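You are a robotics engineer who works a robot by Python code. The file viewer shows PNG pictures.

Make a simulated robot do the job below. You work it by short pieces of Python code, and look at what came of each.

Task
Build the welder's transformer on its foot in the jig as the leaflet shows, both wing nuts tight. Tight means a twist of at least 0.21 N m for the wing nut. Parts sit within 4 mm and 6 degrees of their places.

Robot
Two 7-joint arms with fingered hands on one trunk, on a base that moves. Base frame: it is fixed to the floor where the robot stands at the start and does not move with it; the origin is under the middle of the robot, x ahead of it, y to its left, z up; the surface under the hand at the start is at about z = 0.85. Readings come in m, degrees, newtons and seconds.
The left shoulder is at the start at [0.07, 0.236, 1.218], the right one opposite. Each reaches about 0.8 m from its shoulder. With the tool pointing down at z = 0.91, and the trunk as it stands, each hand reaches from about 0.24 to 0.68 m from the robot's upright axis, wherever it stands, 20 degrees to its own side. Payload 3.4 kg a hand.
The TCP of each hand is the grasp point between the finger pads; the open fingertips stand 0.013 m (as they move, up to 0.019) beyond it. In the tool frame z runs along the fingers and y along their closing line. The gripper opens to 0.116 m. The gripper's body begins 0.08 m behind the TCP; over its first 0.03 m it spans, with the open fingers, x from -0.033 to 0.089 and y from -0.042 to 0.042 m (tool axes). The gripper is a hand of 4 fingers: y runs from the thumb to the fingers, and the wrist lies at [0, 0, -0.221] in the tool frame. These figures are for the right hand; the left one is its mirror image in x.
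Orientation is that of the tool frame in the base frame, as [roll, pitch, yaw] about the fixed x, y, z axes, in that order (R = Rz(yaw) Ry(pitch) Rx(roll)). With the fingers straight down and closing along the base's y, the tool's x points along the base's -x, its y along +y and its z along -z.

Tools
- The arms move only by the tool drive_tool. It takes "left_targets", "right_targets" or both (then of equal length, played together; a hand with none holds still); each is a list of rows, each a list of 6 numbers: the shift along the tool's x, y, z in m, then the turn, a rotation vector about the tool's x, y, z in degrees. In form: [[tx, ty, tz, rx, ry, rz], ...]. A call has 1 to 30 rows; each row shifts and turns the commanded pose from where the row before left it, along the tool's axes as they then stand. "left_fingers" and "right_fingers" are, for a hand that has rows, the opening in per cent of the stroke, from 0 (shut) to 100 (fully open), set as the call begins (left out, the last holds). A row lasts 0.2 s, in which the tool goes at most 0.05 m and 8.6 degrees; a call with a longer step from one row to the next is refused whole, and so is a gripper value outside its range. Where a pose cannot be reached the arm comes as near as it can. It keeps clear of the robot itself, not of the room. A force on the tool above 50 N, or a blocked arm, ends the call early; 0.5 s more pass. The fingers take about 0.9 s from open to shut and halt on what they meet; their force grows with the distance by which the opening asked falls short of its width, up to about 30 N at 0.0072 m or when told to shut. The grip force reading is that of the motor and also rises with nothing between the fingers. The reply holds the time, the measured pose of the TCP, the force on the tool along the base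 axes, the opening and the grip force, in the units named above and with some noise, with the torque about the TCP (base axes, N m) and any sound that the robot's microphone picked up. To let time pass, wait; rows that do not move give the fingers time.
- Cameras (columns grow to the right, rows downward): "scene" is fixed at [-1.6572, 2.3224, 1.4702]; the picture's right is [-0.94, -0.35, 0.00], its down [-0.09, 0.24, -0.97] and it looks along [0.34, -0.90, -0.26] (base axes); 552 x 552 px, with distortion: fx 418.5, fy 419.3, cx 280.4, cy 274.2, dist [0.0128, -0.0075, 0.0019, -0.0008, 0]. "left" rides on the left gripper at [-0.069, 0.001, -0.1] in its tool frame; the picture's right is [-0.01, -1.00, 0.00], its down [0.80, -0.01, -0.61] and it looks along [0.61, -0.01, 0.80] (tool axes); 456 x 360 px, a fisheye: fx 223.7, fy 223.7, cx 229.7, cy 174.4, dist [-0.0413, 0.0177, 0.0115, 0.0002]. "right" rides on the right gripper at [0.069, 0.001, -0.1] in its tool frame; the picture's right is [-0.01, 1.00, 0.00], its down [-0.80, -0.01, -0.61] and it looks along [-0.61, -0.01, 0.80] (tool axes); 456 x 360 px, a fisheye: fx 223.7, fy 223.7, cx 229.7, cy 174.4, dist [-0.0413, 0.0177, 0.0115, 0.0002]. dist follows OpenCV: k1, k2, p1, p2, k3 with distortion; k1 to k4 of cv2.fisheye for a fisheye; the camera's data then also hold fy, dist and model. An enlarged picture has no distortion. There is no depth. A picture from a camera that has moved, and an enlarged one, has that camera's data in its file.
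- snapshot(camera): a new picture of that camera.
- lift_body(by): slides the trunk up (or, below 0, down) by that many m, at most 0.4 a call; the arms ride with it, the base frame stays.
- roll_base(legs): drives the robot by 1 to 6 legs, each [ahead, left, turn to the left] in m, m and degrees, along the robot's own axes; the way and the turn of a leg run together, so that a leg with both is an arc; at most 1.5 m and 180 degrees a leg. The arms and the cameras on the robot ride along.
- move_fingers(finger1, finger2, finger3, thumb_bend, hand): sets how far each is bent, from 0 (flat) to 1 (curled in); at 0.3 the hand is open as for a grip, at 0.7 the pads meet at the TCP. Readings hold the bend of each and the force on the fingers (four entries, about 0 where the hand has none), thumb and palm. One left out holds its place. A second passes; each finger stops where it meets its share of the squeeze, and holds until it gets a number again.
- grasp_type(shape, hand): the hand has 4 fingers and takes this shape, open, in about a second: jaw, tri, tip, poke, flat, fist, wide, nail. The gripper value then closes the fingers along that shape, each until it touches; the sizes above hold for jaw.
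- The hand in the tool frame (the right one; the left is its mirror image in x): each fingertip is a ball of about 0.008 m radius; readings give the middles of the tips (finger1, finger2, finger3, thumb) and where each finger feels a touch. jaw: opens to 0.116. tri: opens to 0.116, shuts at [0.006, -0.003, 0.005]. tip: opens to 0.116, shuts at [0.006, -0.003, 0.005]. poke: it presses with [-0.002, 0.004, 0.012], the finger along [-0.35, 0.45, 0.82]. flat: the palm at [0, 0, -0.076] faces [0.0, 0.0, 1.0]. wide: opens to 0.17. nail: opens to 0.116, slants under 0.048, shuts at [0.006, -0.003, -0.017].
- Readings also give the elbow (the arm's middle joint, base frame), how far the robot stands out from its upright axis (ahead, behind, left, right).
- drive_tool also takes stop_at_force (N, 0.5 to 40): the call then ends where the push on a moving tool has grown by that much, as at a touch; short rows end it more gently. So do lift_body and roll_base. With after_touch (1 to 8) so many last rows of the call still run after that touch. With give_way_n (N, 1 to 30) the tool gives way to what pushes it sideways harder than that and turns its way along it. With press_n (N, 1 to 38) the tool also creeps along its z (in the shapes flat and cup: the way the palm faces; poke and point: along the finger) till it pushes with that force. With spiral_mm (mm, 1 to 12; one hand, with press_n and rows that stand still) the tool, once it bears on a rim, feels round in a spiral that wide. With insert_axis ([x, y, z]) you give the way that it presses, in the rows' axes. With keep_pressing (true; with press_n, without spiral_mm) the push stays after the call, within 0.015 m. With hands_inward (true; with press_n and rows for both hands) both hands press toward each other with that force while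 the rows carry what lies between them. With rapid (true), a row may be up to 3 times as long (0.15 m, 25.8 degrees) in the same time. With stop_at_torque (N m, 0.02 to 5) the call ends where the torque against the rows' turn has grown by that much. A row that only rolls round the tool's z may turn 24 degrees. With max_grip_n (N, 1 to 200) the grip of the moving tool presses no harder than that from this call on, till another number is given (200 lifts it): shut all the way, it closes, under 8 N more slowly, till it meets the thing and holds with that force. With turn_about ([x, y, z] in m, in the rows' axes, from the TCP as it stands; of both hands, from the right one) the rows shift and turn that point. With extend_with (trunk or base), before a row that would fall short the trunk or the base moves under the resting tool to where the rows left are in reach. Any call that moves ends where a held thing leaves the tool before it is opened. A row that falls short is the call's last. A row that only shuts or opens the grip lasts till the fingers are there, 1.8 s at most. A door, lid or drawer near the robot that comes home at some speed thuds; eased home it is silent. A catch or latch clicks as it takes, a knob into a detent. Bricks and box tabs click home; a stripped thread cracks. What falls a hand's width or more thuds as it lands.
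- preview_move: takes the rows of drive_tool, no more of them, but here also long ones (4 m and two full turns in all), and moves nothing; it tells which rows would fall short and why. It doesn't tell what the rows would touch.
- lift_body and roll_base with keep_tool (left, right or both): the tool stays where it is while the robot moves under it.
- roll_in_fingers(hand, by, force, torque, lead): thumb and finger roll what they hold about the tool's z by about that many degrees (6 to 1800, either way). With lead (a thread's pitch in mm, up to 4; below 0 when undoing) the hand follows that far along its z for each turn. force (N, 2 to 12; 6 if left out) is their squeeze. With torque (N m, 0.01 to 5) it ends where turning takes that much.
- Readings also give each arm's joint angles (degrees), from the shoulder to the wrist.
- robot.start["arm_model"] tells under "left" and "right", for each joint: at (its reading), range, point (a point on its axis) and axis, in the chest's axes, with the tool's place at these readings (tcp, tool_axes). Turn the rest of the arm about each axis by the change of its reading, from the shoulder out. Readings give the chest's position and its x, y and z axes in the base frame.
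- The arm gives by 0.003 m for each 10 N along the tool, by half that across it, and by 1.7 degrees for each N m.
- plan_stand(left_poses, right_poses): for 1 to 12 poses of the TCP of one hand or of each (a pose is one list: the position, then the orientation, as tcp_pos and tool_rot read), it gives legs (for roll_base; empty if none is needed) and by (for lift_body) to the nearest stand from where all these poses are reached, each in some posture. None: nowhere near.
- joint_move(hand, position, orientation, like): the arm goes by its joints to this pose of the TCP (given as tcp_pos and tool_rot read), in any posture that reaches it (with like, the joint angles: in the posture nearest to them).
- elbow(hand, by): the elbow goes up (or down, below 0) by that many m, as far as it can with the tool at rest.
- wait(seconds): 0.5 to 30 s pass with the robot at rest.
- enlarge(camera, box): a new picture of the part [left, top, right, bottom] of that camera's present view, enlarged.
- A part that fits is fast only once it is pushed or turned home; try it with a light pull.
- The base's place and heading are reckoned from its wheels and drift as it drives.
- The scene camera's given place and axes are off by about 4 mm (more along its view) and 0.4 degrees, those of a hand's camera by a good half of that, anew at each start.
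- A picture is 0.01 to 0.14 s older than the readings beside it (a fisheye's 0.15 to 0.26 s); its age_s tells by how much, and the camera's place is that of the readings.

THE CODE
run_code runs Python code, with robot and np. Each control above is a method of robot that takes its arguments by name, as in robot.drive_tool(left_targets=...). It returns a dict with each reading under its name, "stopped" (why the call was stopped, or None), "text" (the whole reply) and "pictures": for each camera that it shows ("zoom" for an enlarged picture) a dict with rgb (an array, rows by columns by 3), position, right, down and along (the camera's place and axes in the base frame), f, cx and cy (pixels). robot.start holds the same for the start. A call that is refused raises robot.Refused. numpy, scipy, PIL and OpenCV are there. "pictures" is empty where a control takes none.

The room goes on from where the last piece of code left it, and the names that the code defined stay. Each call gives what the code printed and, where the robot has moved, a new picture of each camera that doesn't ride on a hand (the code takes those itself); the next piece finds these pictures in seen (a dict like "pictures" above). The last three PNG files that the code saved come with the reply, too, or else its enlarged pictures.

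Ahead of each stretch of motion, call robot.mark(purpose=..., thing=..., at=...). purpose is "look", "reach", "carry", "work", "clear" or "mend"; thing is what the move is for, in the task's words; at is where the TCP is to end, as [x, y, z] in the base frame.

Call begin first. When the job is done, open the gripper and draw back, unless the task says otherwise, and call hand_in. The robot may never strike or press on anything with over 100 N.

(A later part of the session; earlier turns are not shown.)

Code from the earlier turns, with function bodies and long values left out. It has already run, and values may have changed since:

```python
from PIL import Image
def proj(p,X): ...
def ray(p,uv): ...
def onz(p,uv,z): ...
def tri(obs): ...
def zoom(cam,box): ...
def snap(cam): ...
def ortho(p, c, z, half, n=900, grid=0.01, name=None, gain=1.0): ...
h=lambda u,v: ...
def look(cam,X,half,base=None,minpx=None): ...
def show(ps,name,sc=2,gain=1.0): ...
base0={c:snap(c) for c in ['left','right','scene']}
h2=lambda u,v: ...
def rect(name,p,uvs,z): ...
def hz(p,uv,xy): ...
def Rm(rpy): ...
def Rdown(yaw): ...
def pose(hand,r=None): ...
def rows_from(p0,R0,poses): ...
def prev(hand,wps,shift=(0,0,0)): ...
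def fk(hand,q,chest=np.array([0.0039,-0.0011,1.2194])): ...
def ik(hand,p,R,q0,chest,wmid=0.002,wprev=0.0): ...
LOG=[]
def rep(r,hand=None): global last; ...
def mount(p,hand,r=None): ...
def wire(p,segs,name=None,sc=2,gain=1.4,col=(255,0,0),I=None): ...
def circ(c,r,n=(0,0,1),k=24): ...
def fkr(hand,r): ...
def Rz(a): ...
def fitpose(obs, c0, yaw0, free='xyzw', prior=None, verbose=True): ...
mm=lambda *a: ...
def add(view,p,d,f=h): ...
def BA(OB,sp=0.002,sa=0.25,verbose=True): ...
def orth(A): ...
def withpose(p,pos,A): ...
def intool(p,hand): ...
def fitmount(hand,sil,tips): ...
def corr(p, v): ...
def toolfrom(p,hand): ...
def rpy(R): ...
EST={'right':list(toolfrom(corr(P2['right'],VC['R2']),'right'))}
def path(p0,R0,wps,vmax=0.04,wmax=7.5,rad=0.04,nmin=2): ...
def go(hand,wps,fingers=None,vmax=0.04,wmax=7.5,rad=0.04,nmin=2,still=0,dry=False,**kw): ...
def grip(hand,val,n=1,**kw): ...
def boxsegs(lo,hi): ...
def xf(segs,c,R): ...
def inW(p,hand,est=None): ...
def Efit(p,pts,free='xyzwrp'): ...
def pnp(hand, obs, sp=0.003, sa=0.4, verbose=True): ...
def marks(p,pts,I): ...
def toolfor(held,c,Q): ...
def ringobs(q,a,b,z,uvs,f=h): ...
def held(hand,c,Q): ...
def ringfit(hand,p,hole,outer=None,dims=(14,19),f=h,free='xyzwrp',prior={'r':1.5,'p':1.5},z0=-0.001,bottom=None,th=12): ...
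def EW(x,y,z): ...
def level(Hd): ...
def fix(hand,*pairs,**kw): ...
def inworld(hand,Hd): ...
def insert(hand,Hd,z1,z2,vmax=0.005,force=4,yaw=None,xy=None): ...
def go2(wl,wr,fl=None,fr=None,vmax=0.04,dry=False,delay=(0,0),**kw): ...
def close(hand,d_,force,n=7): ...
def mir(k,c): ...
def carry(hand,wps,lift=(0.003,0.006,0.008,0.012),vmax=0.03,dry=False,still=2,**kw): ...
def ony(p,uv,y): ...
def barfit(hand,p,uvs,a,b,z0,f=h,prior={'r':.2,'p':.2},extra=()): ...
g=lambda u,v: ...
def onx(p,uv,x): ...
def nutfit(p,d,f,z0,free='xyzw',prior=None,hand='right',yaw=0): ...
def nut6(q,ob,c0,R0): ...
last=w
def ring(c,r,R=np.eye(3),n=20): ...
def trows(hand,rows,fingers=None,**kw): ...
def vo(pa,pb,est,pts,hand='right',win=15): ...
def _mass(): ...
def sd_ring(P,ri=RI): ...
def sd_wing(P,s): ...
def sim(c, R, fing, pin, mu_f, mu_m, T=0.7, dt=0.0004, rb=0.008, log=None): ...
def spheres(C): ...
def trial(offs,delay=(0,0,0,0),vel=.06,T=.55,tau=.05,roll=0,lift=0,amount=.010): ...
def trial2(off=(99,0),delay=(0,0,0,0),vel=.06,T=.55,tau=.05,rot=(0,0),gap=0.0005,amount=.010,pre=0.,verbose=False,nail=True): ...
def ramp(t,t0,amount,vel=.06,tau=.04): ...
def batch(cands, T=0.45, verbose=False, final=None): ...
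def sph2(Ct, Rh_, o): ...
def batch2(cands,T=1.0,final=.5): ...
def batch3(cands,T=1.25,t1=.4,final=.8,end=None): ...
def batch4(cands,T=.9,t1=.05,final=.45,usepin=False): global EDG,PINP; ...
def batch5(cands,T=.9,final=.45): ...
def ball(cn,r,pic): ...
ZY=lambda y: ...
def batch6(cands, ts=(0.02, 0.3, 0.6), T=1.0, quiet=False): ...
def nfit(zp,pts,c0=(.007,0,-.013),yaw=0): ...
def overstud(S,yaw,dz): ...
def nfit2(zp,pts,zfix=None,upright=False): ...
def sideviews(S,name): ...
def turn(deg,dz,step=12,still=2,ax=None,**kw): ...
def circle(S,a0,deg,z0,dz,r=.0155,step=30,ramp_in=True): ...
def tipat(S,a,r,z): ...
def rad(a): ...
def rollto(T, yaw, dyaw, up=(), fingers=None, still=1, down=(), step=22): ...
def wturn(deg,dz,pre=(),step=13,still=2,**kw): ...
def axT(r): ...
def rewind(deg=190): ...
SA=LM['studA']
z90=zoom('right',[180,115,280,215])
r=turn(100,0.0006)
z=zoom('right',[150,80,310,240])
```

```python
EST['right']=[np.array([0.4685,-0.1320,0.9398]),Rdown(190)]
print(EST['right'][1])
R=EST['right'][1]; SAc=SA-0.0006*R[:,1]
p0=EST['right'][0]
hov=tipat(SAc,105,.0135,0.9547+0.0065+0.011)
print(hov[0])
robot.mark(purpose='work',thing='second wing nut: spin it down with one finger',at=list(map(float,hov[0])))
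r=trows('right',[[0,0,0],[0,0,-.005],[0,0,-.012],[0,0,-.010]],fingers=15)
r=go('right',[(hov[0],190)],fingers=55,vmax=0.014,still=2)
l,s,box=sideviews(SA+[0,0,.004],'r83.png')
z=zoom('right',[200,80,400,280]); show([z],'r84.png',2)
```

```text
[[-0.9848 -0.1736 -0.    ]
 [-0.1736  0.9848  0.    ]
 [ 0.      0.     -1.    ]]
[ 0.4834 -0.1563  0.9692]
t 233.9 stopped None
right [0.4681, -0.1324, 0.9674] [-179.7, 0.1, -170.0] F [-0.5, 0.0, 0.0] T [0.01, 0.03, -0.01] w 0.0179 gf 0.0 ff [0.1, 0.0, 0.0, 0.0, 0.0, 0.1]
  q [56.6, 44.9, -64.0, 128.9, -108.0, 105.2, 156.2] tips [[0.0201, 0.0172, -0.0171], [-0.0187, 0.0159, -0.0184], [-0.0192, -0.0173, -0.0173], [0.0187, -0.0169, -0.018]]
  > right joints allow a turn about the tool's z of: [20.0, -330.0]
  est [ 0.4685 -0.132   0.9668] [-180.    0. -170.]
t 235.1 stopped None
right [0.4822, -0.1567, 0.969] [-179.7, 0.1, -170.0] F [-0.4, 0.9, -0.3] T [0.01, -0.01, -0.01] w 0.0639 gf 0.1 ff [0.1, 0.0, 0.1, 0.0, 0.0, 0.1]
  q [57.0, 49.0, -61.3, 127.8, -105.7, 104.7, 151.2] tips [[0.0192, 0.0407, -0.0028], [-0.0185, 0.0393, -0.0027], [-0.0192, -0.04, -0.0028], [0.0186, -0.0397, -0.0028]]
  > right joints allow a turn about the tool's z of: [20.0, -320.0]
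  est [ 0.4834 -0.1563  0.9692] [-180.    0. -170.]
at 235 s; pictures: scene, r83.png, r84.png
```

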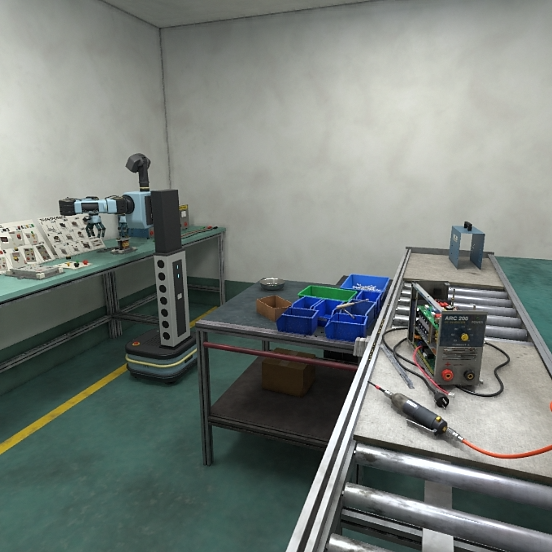

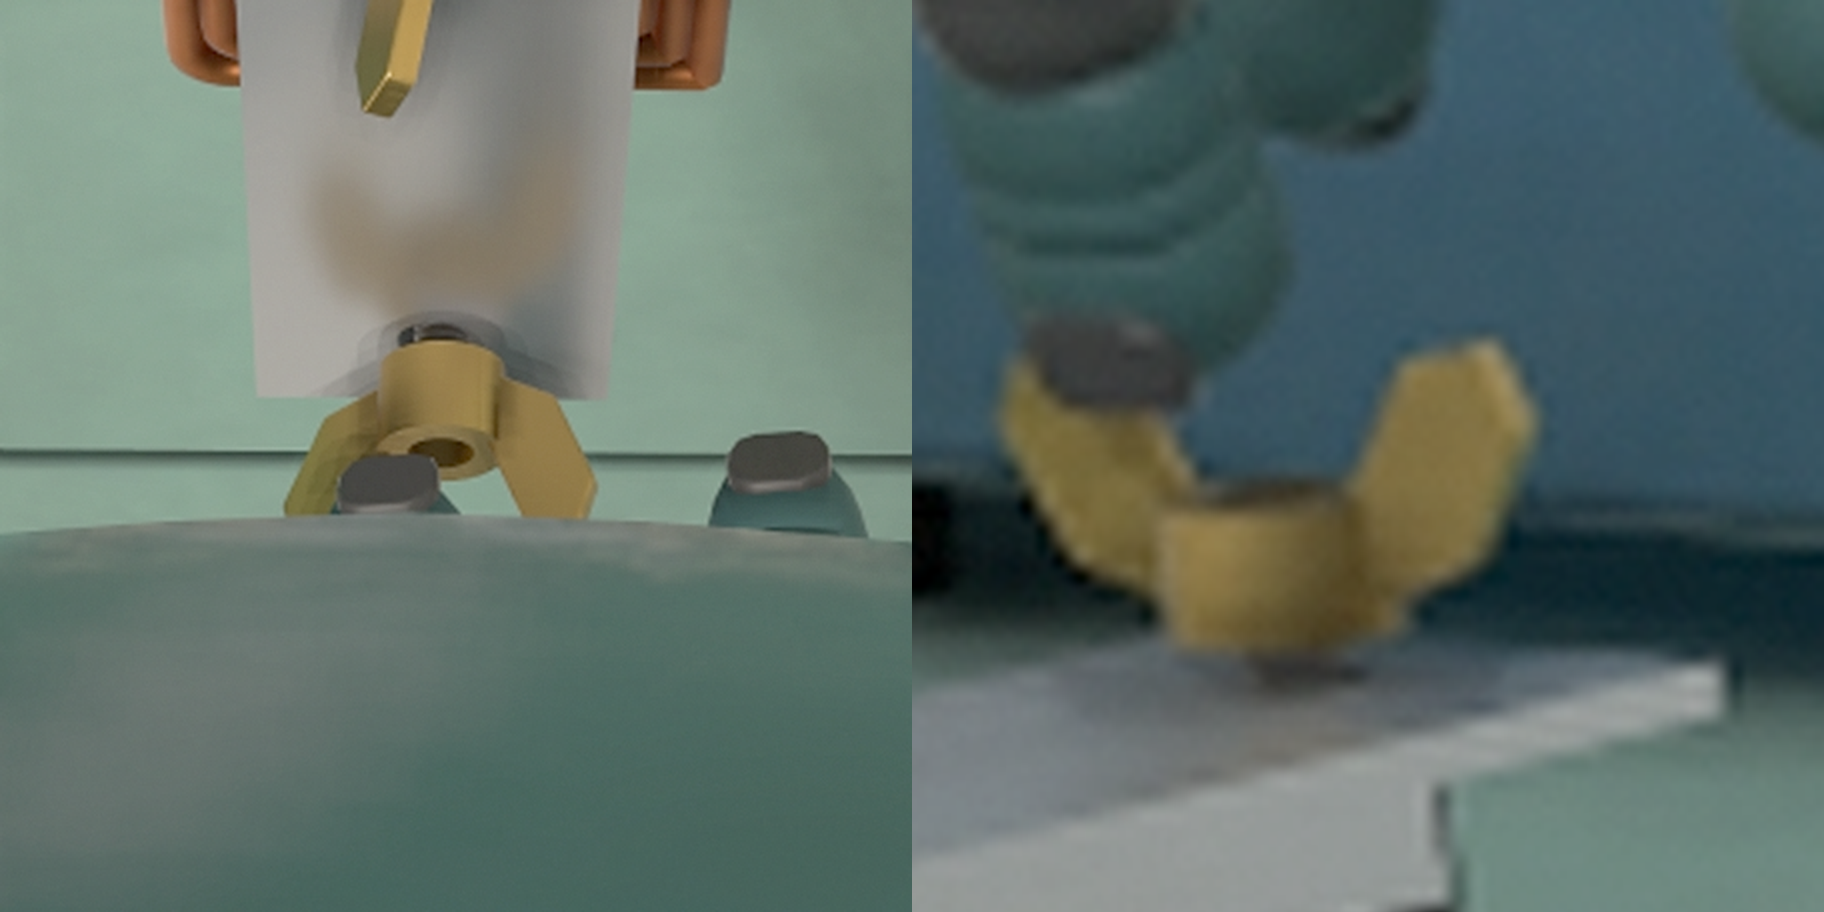

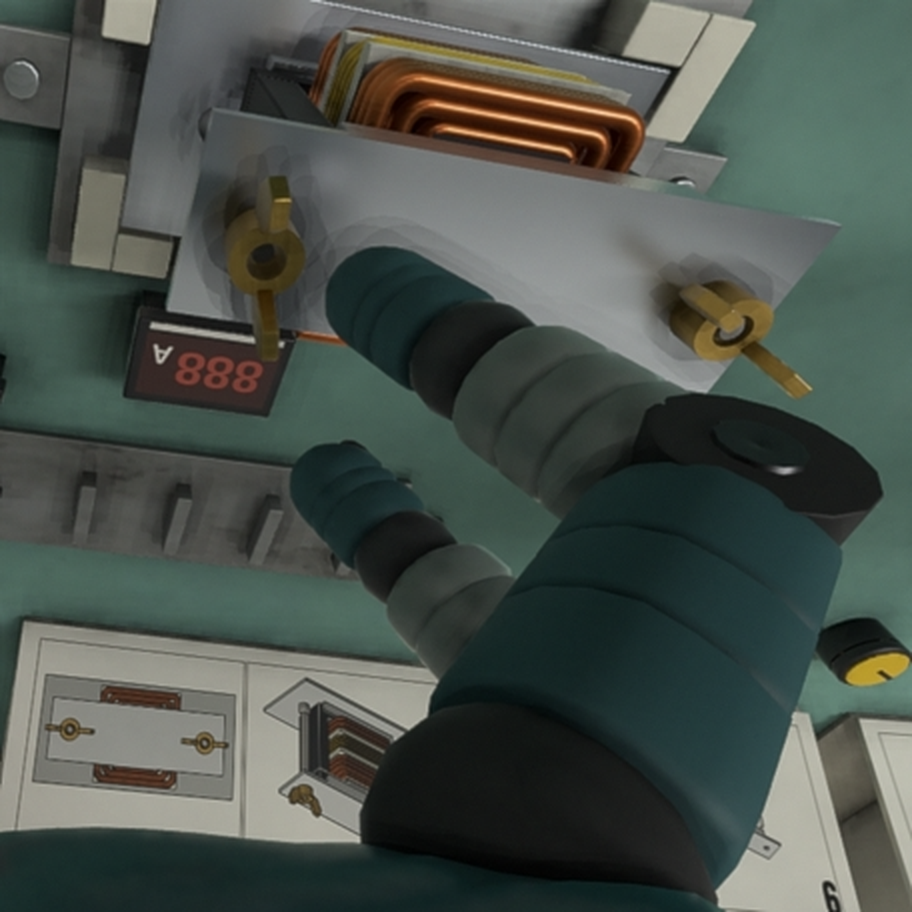

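```python
R=EST['right'][1]; p0=EST['right'][0]
ps=[tipat(SAc,103,.0133,0.9685),tipat(SAc,97,.013,0.9638),tipat(SAc,85,.0127,0.9613)]
ps+=circle(SAc,85,34+720,0.9611,0.002,r=.0127)
rows=rows_from(p0,R,ps)+[[0.]*6]
print(len(rows))
if len(rows)>30: rows=rows[:30]
r=trows('right',rows)
print(r.get('right_touch'))
l,s,box=sideviews(SA+[0,0,.004],'r85.png')
z=zoom('right',[200,80,400,280]); show([z],'r86.png',2)
```

```text
31
t 241.7 stopped None
right [0.4919, -0.1578, 0.9558] [-179.7, 0.1, -169.9] F [-2.8, 2.8, -0.5] T [-0.04, 0.0, 0.01] w 0.0639 gf 0.1 ff [2.6, 0.1, 0.0, 0.1, 0.1, 0.1]
  q [55.8, 48.5, -62.0, 124.9, -108.0, 103.3, 148.6] tips [[0.0192, 0.0415, -0.0032], [-0.0185, 0.0393, -0.0027], [-0.0192, -0.04, -0.0028], [0.0186, -0.0397, -0.0028]]
  > right joints allow a turn about the tool's z of: [30.0, -320.0]
  est [ 0.4949 -0.1595  0.9561] [-180.    0. -170.]
[[0.0164, 0.0362, -0.0025], None, None, None]
at 242 s; pictures: scene, r85.png, r86.png
```

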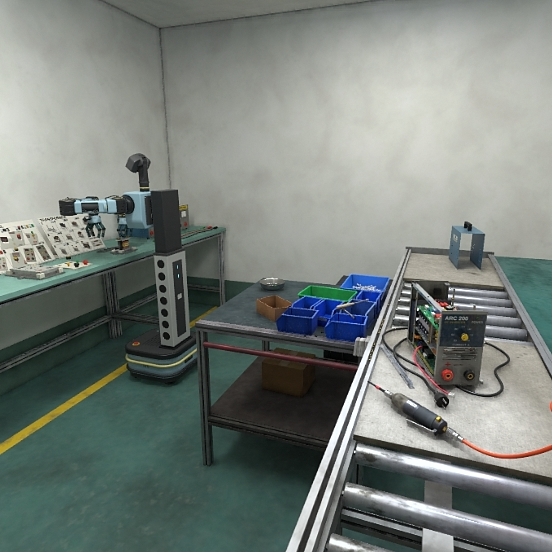

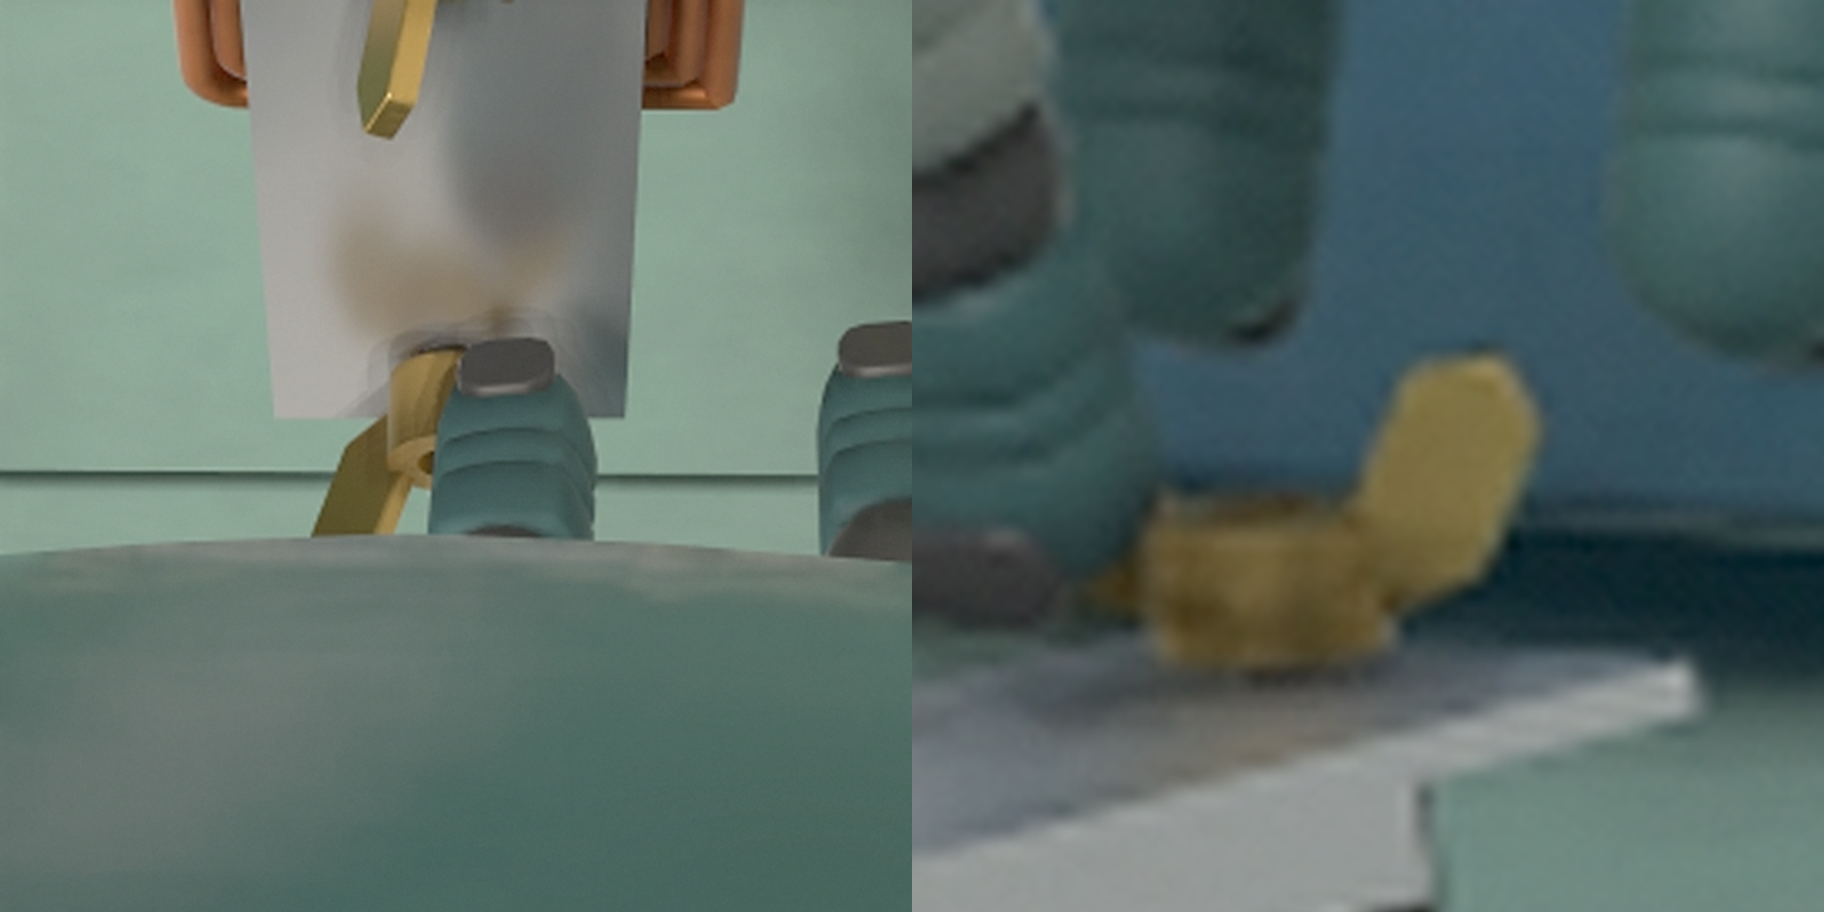

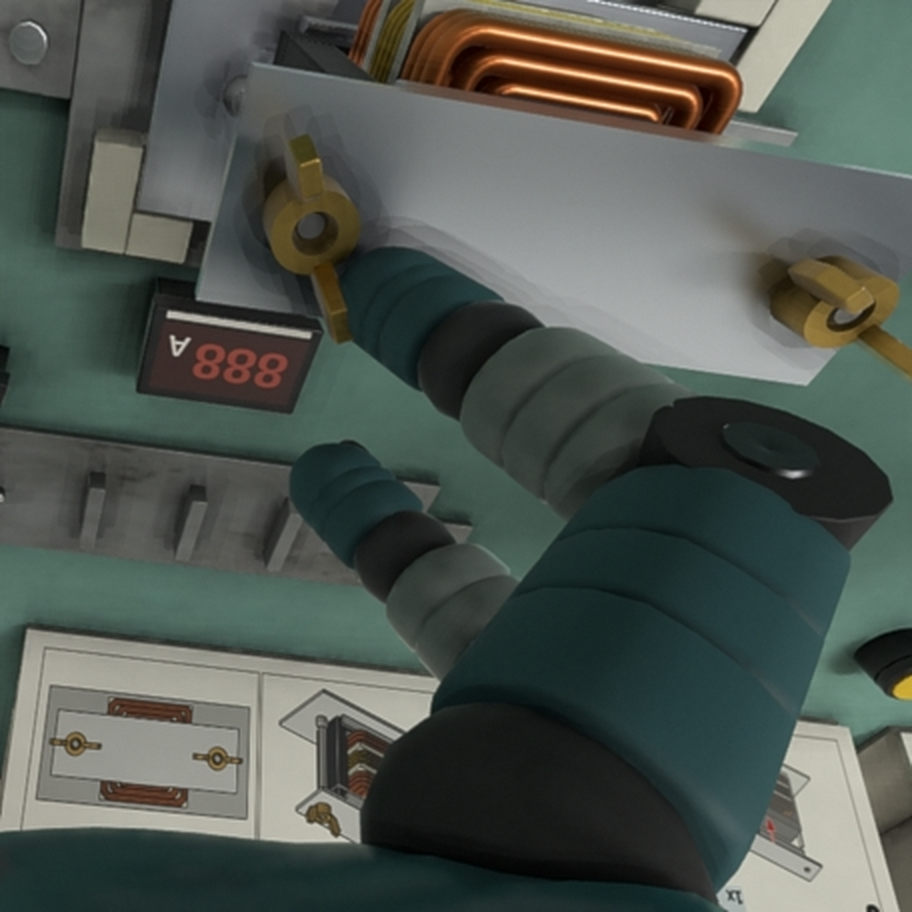

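```python
zs=[zoom('right',[240,95,300,165]) for _ in range(1)]
show(zs,'r87.png',2)
```

```text
at 242 s; pictures: r87.png
```

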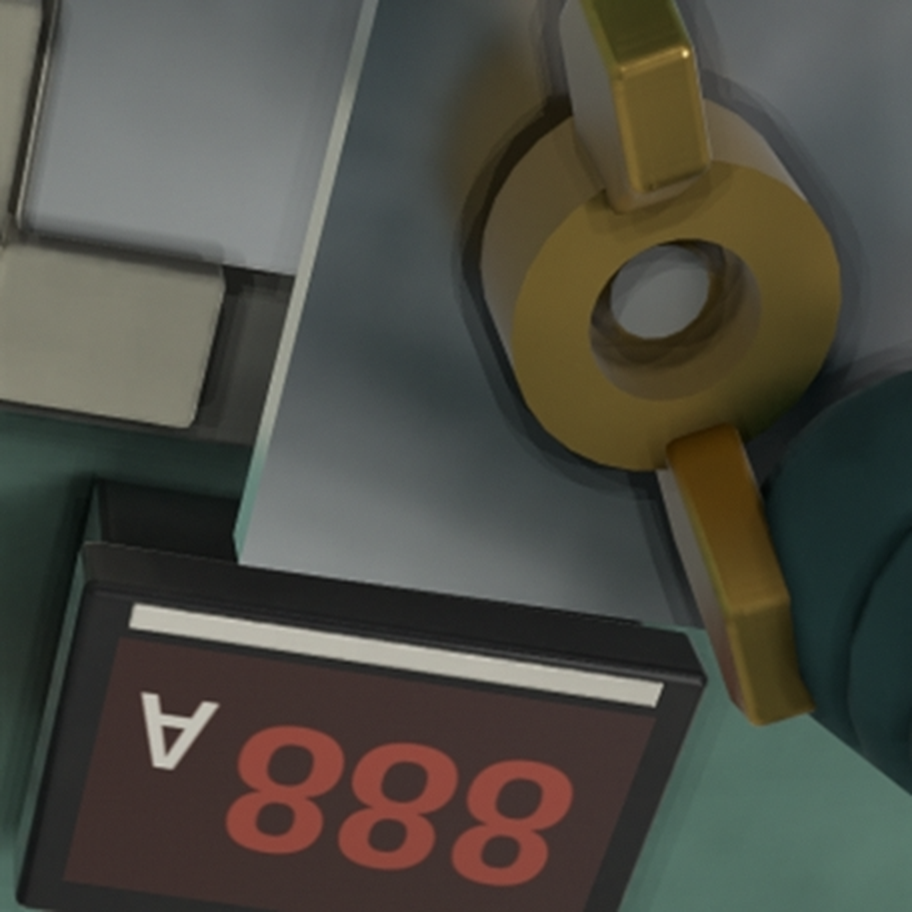

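```python
c,Rn=nfit2(zs[0],{'hub':(676,318),'nt':(652,55),'ni':(662,180),'ft':(785,716),'fi':(762,604)},upright=True)
tip=np.array([0.0192,0.0415,-0.0032])
d=tip-c; print('tip-hub (tool mm)',d*1000,'r',np.hypot(*d[:2])*1000)
print('hub in W by EST',EST['right'][0]+EST['right'][1]@c, 'by reading',pose('right')[0]+pose('right')[1]@c)
w=EST['right'][1]@Rn[:,0]; print('wing angle',np.degrees(np.arctan2(w[1],w[0])))
dW=EST['right'][1]@d; print('finger angle',np.degrees(np.arctan2(dW[1],dW[0])))
# averaged scene zoom
def savg(S,n=6):
    ims=[]
    for i in range(n):
        s=look('scene',S,0.01,base0['scene'],minpx=8); ims.append(np.asarray(s['rgb'],float))
    s=dict(s); s['rgb']=np.mean(ims,0); uv=proj(s,(S+[0,0,.002])[None])[0]; I=wire(s,[],sc=8); box=[int(8*uv[0]-500),int(8*uv[1]-456),int(8*uv[0]+412),int(8*uv[1]+456)]
    return np.array(I.crop(box))
a85=savg(SA+[0,0,.004])
old=np.array(Image.open('r83.png'))[:,912:]
show([old,a85],'r88.png',1)
```

```text
[ 26.96  30.46   2.91  -0.03  -0.01 -20.32] cost 0.095
tip-hub (tool mm) [-7.7607 11.0402 -6.1057] r 13.495013102571303
hub in W by EST [ 0.463  -0.1342  0.9532] by reading [ 0.46   -0.1326  0.9527]
wing angle -149.67722273393866
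finger angle 64.89474390921502
at 242 s; pictures: r88.png
```

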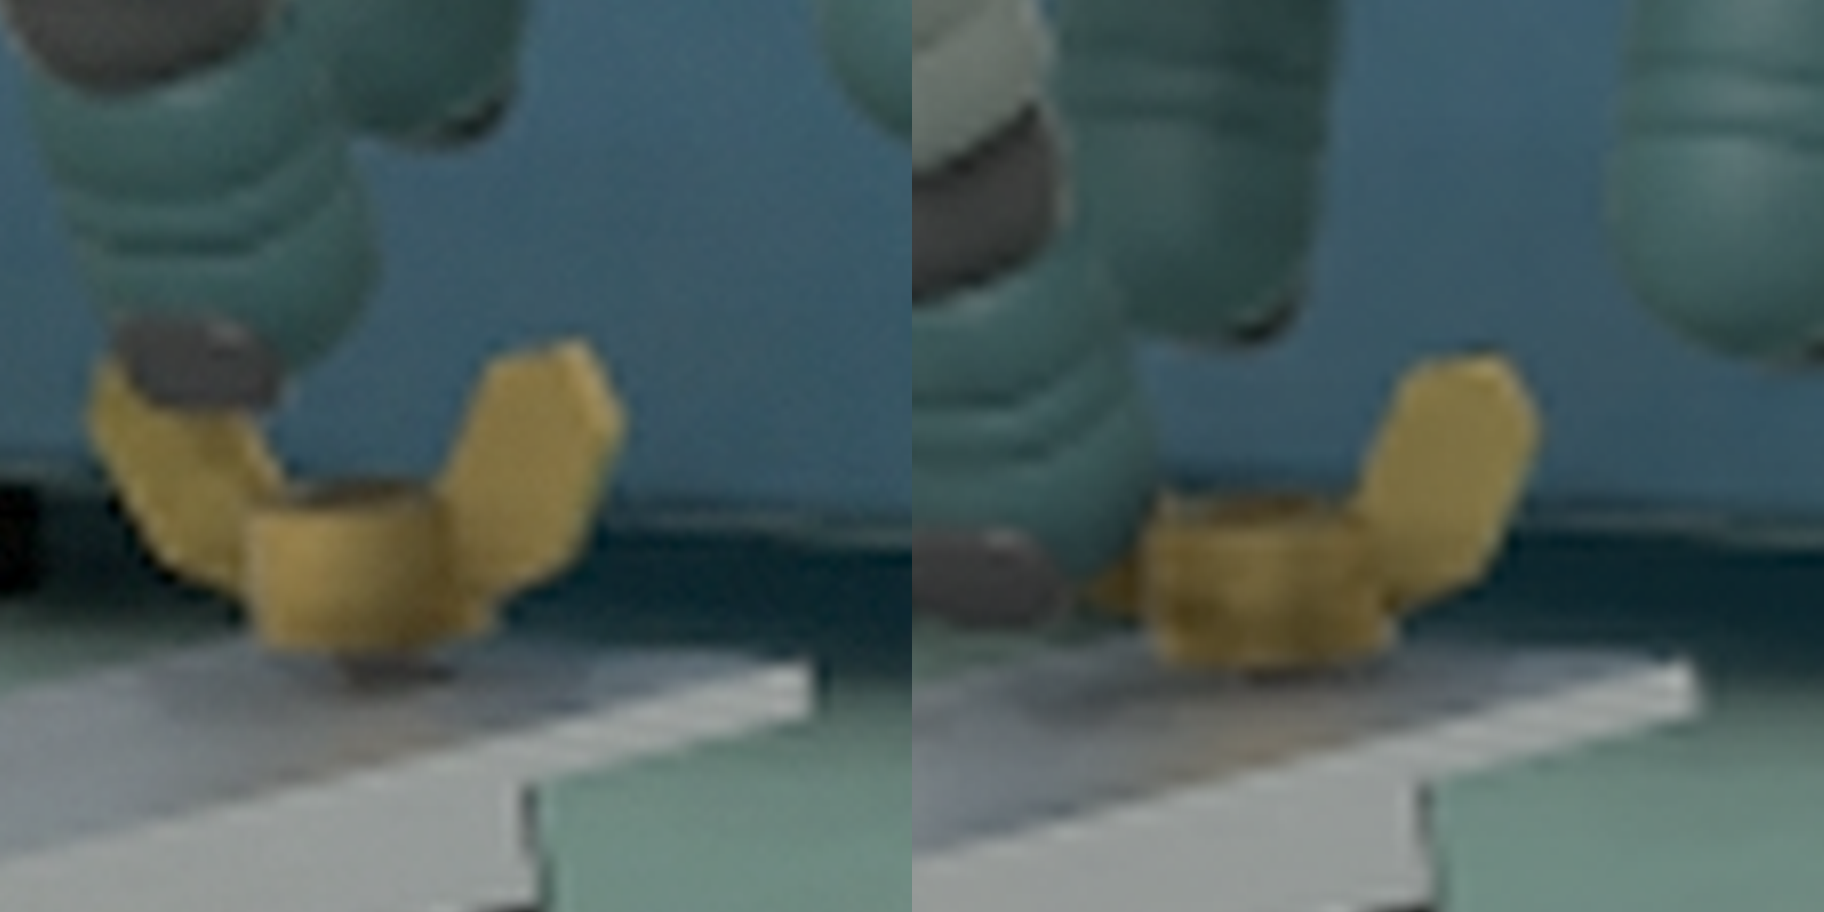

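```python
I=Image.open('r84.png').crop((190,150,350,380)).resize((640,920),Image.LANCZOS); I.save('r89.png')
for zf in [None,(0.9692-0.9542)*1000]:
    c2,R2=nfit2(z,{'hub':(265,257),'nt':(281,198),'ni':(281,221),'ft':(266,359),'fi':(266,329)},zfix=zf,upright=True)
    print('hub W',np.array([0.4834,-0.1563,0.9692])+Rdown(190)@c2)
print(SA,SAc)
for L in LOG[-75:]:
    if 'right_tcp_pos' in L and L['t']>150 and L['t']<222: print(L['t'],L['right_tcp_pos'],L['right_tool_rot'][2],L['right_grip_width'],L['right_finger forces'],L['right_wrist_force'],L['right_wrist_torque'])
```

```text
[17.8  26.05 14.48 -0.02  0.02 -1.65] cost 0.427
hub W [ 0.4613 -0.1337  0.9547]
[17.55 26.17 15.   -0.02  0.   -1.62] cost 0.433
hub W [ 0.4616 -0.1336  0.9542]
[ 0.4611 -0.1327  0.9497] [ 0.4612 -0.1333  0.9497]
150.3 [0.5945, -0.3202, 0.8528] 111.7 0.0 [0.1, 0.0, 0.0, 0.0, 0.0, 0.0] [-0.5, -0.8, -0.5] [-0.02, -0.01, 0.01]
151.9 [0.5867, -0.3095, 0.8439] 114.6 0.0158 [0.2, 0.0, 0.0, 0.1, 0.0, 0.0] [0.1, -0.5, 0.0] [-0.02, 0.01, 0.01]
154.3 [0.5866, -0.3112, 0.8439] 114.5 0.0003 [6.6, 0.0, 0.0, 0.0, 6.6, 0.0] [-0.1, 0.4, 0.7] [-0.04, -0.01, -0.01]
155.4 [0.5862, -0.31, 0.8549] 114.6 0.0003 [6.4, 0.1, 0.0, 0.0, 6.5, 0.0] [-0.3, -0.7, -0.3] [-0.03, 0.0, 0.0]
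159.1 [0.4657, -0.0439, 0.9607] 155.0 0.0003 [6.3, 0.0, 0.0, 0.0, 6.3, 0.0] [0.4, 0.2, -1.5] [0.03, 0.0, 0.01]
160.4 [0.4659, -0.0468, 0.9473] 154.9 0.0003 [6.3, 0.0, 0.0, 0.0, 6.3, 0.1] [0.8, -0.6, -0.5] [-0.02, -0.02, 0.0]
161.7 [0.4663, -0.0466, 0.9441] 154.9 0.0003 [6.5, 0.1, 0.1, 0.1, 6.3, 0.0] [0.5, 0.1, 0.1] [0.03, 0.02, 0.0]
164.4 [0.4561, -0.0488, 0.9441] 55.0 0.0003 [7.0, 0.0, 0.2, 0.1, 7.0, 0.0] [0.5, 0.5, -0.5] [0.02, 0.0, 0.02]
167.6 [0.4559, -0.0368, 0.9433] -54.9 0.0003 [6.0, 0.0, 0.0, 0.0, 6.5, 0.0] [0.5, 1.6, 0.1] [0.04, 0.0, 0.03]
170.5 [0.4673, -0.0431, 0.9431] -167.2 0.0003 [7.1, 0.1, 0.0, 0.0, 6.2, 0.0] [1.0, 0.9, -1.3] [-0.02, 0.02, 0.0]
173.3 [0.4715, -0.0384, 0.9888] -155.9 0.0175 [0.1, 0.0, 0.1, 0.1, 0.0, 0.1] [0.2, 0.4, 0.6] [-0.02, 0.02, 0.03]
175.8 [0.4972, -0.0096, 0.9865] -89.8 0.0636 [0.0, 0.0, 0.0, 0.1, 0.0, 0.0] [0.2, 0.3, 0.0] [0.0, 0.01, -0.02]
180.9 [0.5145, -0.0307, 0.9557] -90.2 0.0636 [3.1, 0.1, 0.1, 0.1, 0.1, 0.0] [2.1, 3.3, 0.3] [-0.03, 0.05, -0.05]
186.9 [0.5139, -0.0295, 0.9537] -90.2 0.0636 [3.7, 0.1, 0.0, 0.1, 0.1, 0.1] [2.2, 2.6, 1.3] [-0.04, 0.1, -0.07]
189.2 [0.4816, -0.0241, 0.9528] -89.9 0.0636 [2.8, 0.0, 0.0, 0.1, 0.0, 0.1] [-2.4, 0.4, -0.5] [0.03, -0.05, -0.04]
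192.1 [0.5096, -0.0137, 0.9547] -90.2 0.0636 [2.3, 0.0, 0.0, 0.0, 0.0, 0.0] [-2.0, 2.2, 0.3] [0.02, 0.01, -0.13]
193.4 [0.5105, -0.014, 0.9761] -90.1 0.0636 [0.0, 0.1, 0.0, 0.0, 0.1, 0.1] [0.2, 0.6, -0.3] [0.01, 0.02, 0.06]
196.6 [0.4775, -0.0492, 0.956] 158.3 0.0069 [0.0, 0.1, 0.0, 0.0, 0.0, 0.1] [0.1, -0.1, -0.9] [0.01, 0.0, 0.02]
200.3 [0.4467, -0.0555, 0.9408] 38.1 0.0069 [1.8, 0.1, 0.0, 0.0, 4.3, 0.0] [-2.5, 0.9, 1.2] [0.0, 0.0, 0.06]
205.0 [0.4786, -0.0385, 0.9407] -167.1 0.0071 [2.2, 0.0, 0.1, 0.0, 1.9, 0.0] [0.6, 0.3, 0.4] [-0.02, 0.0, 0.05]
208.6 [0.4447, -0.0518, 0.9412] 22.9 0.0077 [0.0, 0.1, 0.0, 0.0, 0.9, 0.1] [-0.3, 0.3, 1.3] [0.01, -0.04, 0.0]
214.5 [0.4797, -0.0395, 0.9389] -165.8 0.0071 [3.8, 0.0, 0.0, 0.0, 4.6, 0.1] [0.0, -1.3, 0.5] [0.0, 0.0, 0.06]
217.5 [0.6219, -0.2191, 0.8752] 179.5 0.0162 [0.1, 0.1, 0.1, 0.0, 0.0, 0.0] [-0.2, -0.1, 0.0] [0.02, -0.01, -0.01]
218.8 [0.6243, -0.2194, 0.8488] 179.6 0.0162 [0.0, 0.1, 0.0, 0.0, 0.1, 0.0] [0.2, -0.5, 1.6] [0.0, 0.01, 0.01]
221.6 [0.6233, -0.2187, 0.8459] 179.6 0.0 [5.3, 0.0, 0.0, 0.0, 5.4, 0.1] [1.0, -0.2, -0.4] [-0.01, -0.01, 0.02]
at 242 s; pictures: r89.png
```

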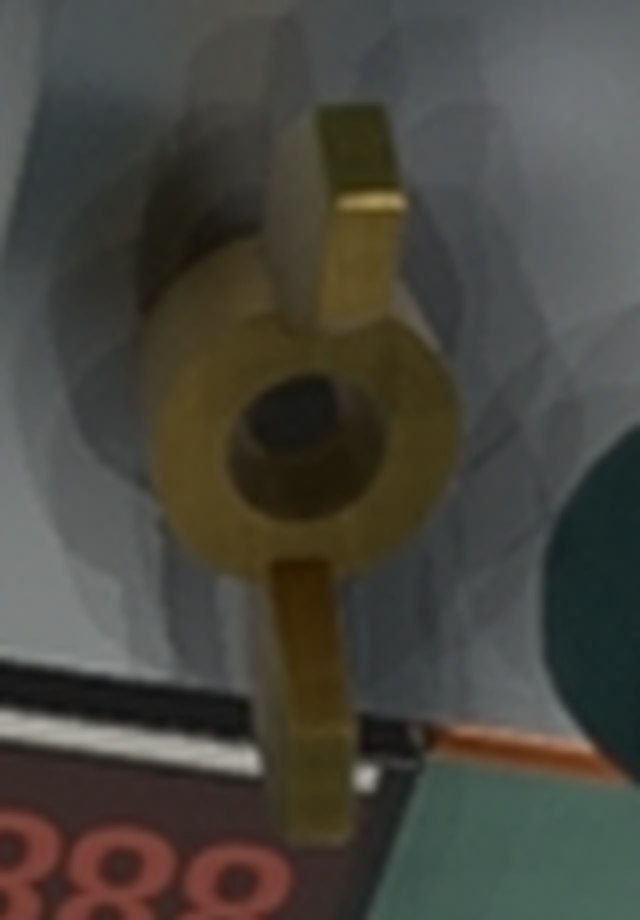

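```python
R=EST['right'][1]; p0=EST['right'][0]
SAc=np.array([0.4618,-0.1343,0.95])
ps=circle(SAc,51,210,0.9588,0.0005,r=.0126,step=26)
r=trows('right',rows_from(p0,R,ps)+[[0.]*6])
print(r.get('right_touch'))
a=savg(SA+[0,0,.004],3)
z=zoom('right',[230,70,380,220]); show([np.array(wire(z,[],sc=2)),a],'r90.png',1)
```

```text
t 244.8 stopped None
right [0.4754, -0.1766, 0.9562] [-179.9, 0.0, -170.0] F [1.6, -3.5, -0.1] T [0.08, 0.04, 0.03] w 0.0638 gf 0.0 ff [3.6, 0.0, 0.0, 0.1, 0.0, 0.1]
  q [53.6, 54.0, -60.7, 129.9, -107.0, 101.9, 148.6] tips [[0.0186, 0.0379, -0.0032], [-0.0185, 0.0393, -0.0027], [-0.0192, -0.04, -0.0028], [0.0186, -0.0397, -0.0028]]
  > right joints allow a turn about the tool's z of: [30.0, -320.0]
  est [ 0.4757 -0.1749  0.9553] [-180.    0. -170.]
[[0.0164, 0.0482, -0.0068], None, None, None]
at 245 s; pictures: scene, r90.png
```

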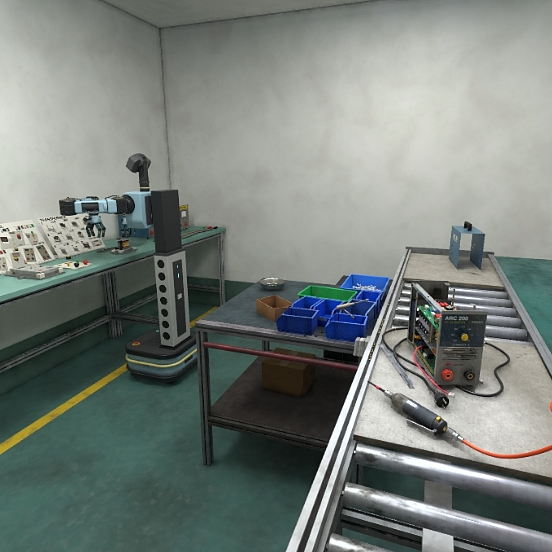

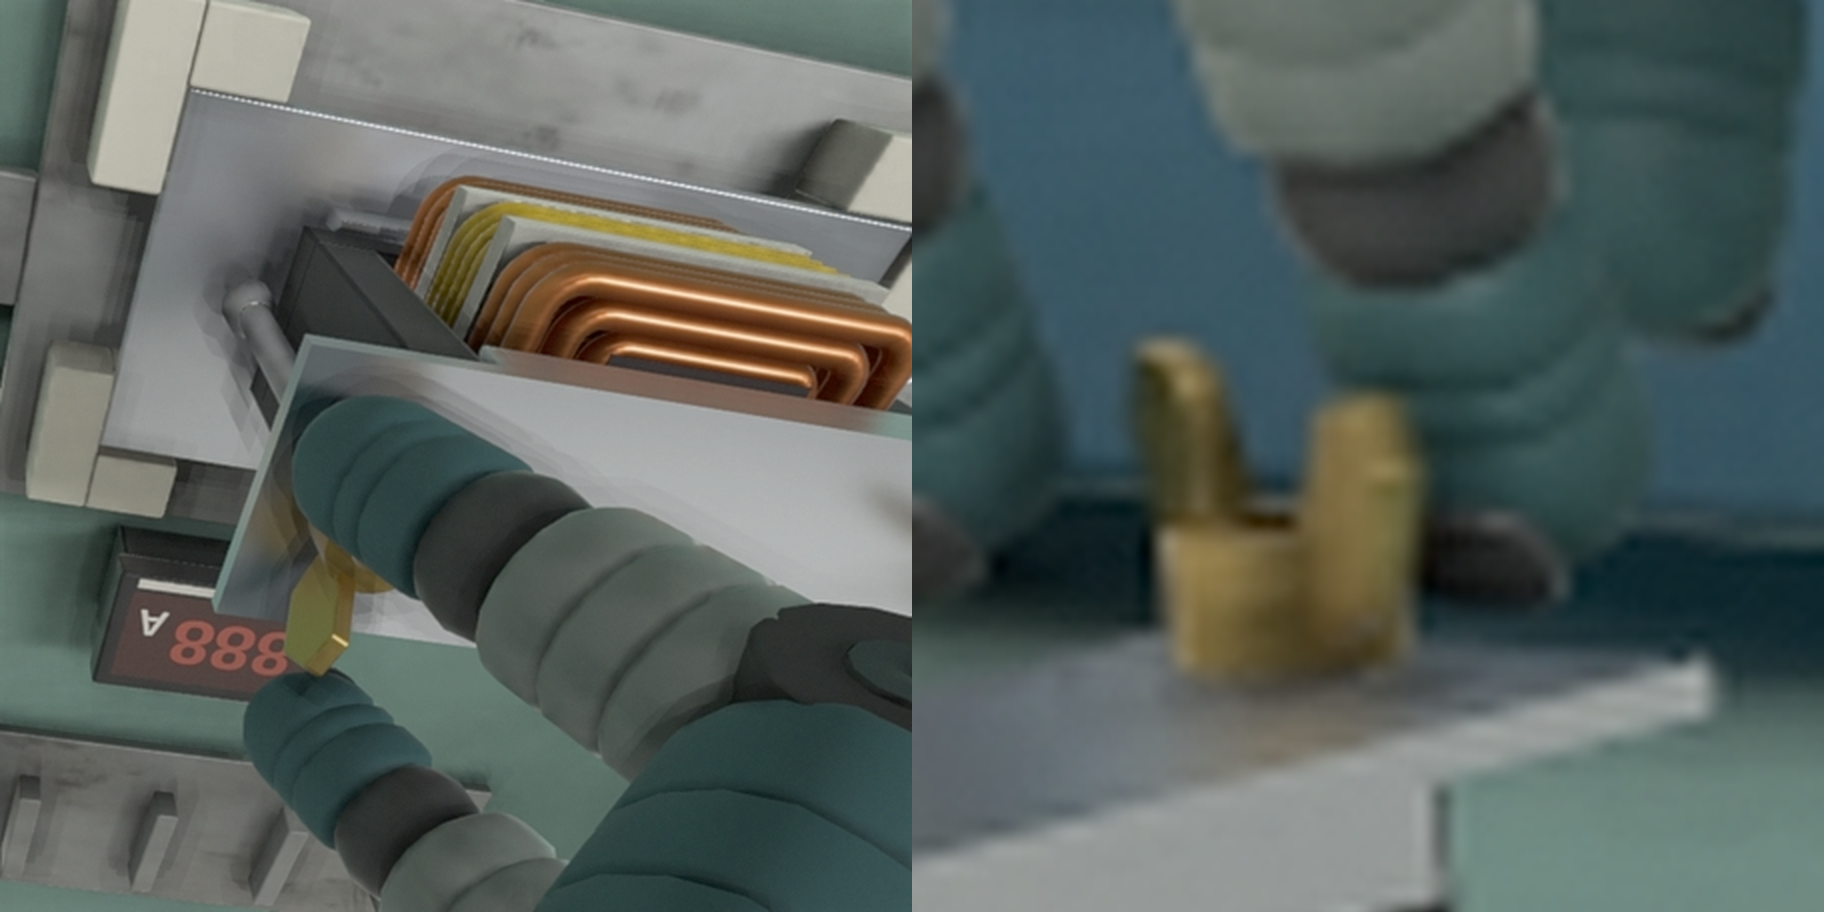

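```python
R=EST['right'][1]; p0=EST['right'][0]
ps=circle(SAc,201,168,0.9583,0.0005,r=.0126,step=24)
r=trows('right',rows_from(p0,R,ps)+[[0.]*6])
print(r.get('right_touch'))
a=savg(SA+[0,0,.004],3)
z=zoom('right',[230,70,380,220]); show([np.array(wire(z,[],sc=2)),a],'r91.png',1)
```

```text
t 247.7 stopped None
right [0.4981, -0.1628, 0.9552] [-179.6, 0.1, -170.0] F [-1.6, 2.7, -0.5] T [0.01, -0.06, -0.02] w 0.0638 gf 0.1 ff [2.7, 0.1, 0.0, 0.0, 0.1, 0.0]
  q [55.4, 49.1, -61.7, 124.2, -108.3, 102.8, 147.5] tips [[0.019, 0.0403, -0.0028], [-0.0185, 0.0393, -0.0027], [-0.0192, -0.04, -0.0028], [0.0186, -0.0397, -0.0028]]
  > right joints allow a turn about the tool's z of: [30.0, -320.0]
  est [ 0.498  -0.1635  0.9548] [-180.    0. -170.]
[[0.0187, 0.0355, -0.0032], None, None, None]
at 248 s; pictures: scene, r91.png
```

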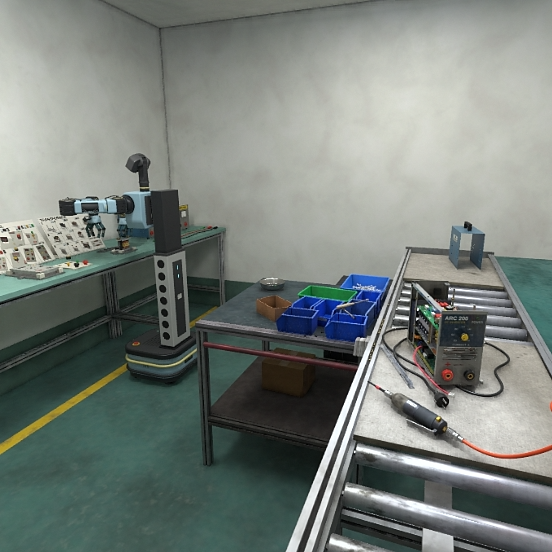

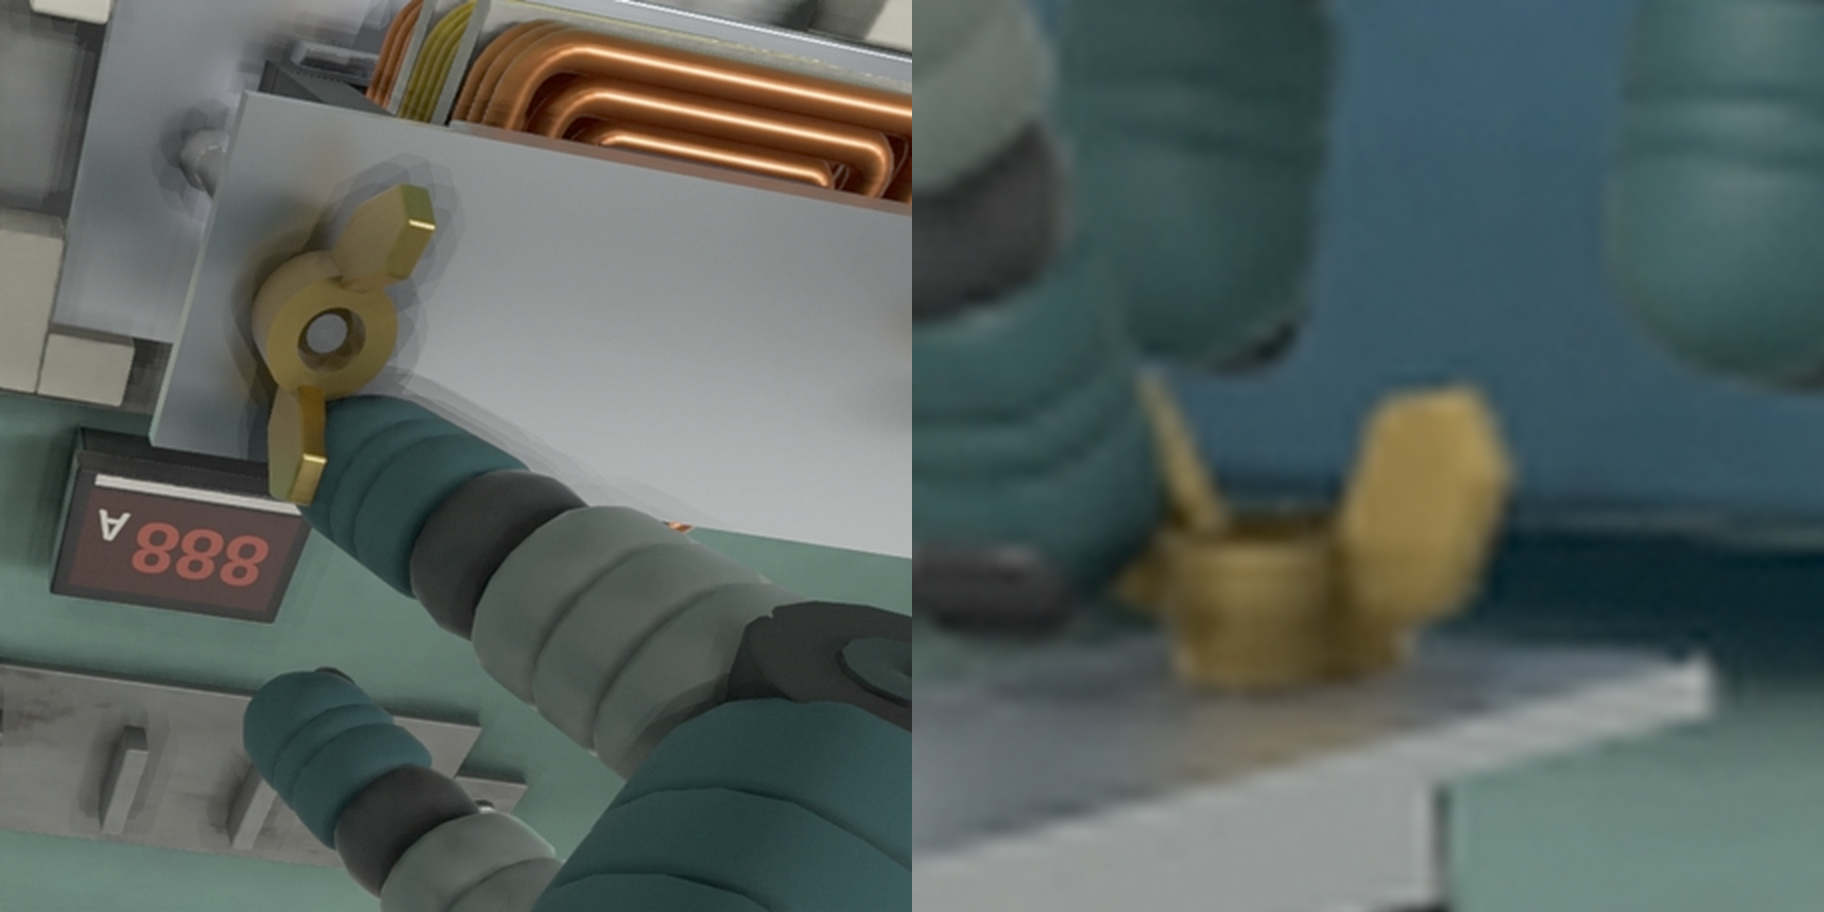

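```python
R=EST['right'][1]; p0=EST['right'][0]
ps=circle(SAc,33,360,0.9578,0.0009,r=.0126,step=24)
r=trows('right',rows_from(p0,R,ps)+[[0.]*6])
print(r.get('right_touch'))
a=savg(SA+[0,0,.004],3)
z=zoom('right',[230,70,380,220]); show([np.array(wire(z,[],sc=2)),a],'r92.png',1)
```

```text
t 252.2 stopped None
right [0.4978, -0.1621, 0.9536] [-179.7, 0.2, -170.2] F [0.4, 3.7, -1.1] T [-0.01, 0.02, -0.08] w 0.0637 gf 0.2 ff [3.4, 0.0, 0.0, 0.0, 0.0, 0.0]
  q [55.1, 48.9, -61.6, 124.1, -108.7, 102.8, 147.6] tips [[0.0193, 0.0379, -0.0031], [-0.0185, 0.0393, -0.0027], [-0.0192, -0.04, -0.0028], [0.0186, -0.0397, -0.0028]]
  > right joints allow a turn about the tool's z of: [30.0, -320.0]
  est [ 0.498  -0.1635  0.9539] [-180.    0. -170.]
[[0.0197, 0.0318, -0.0032], None, None, None]
at 252 s; pictures: scene, r92.png
```

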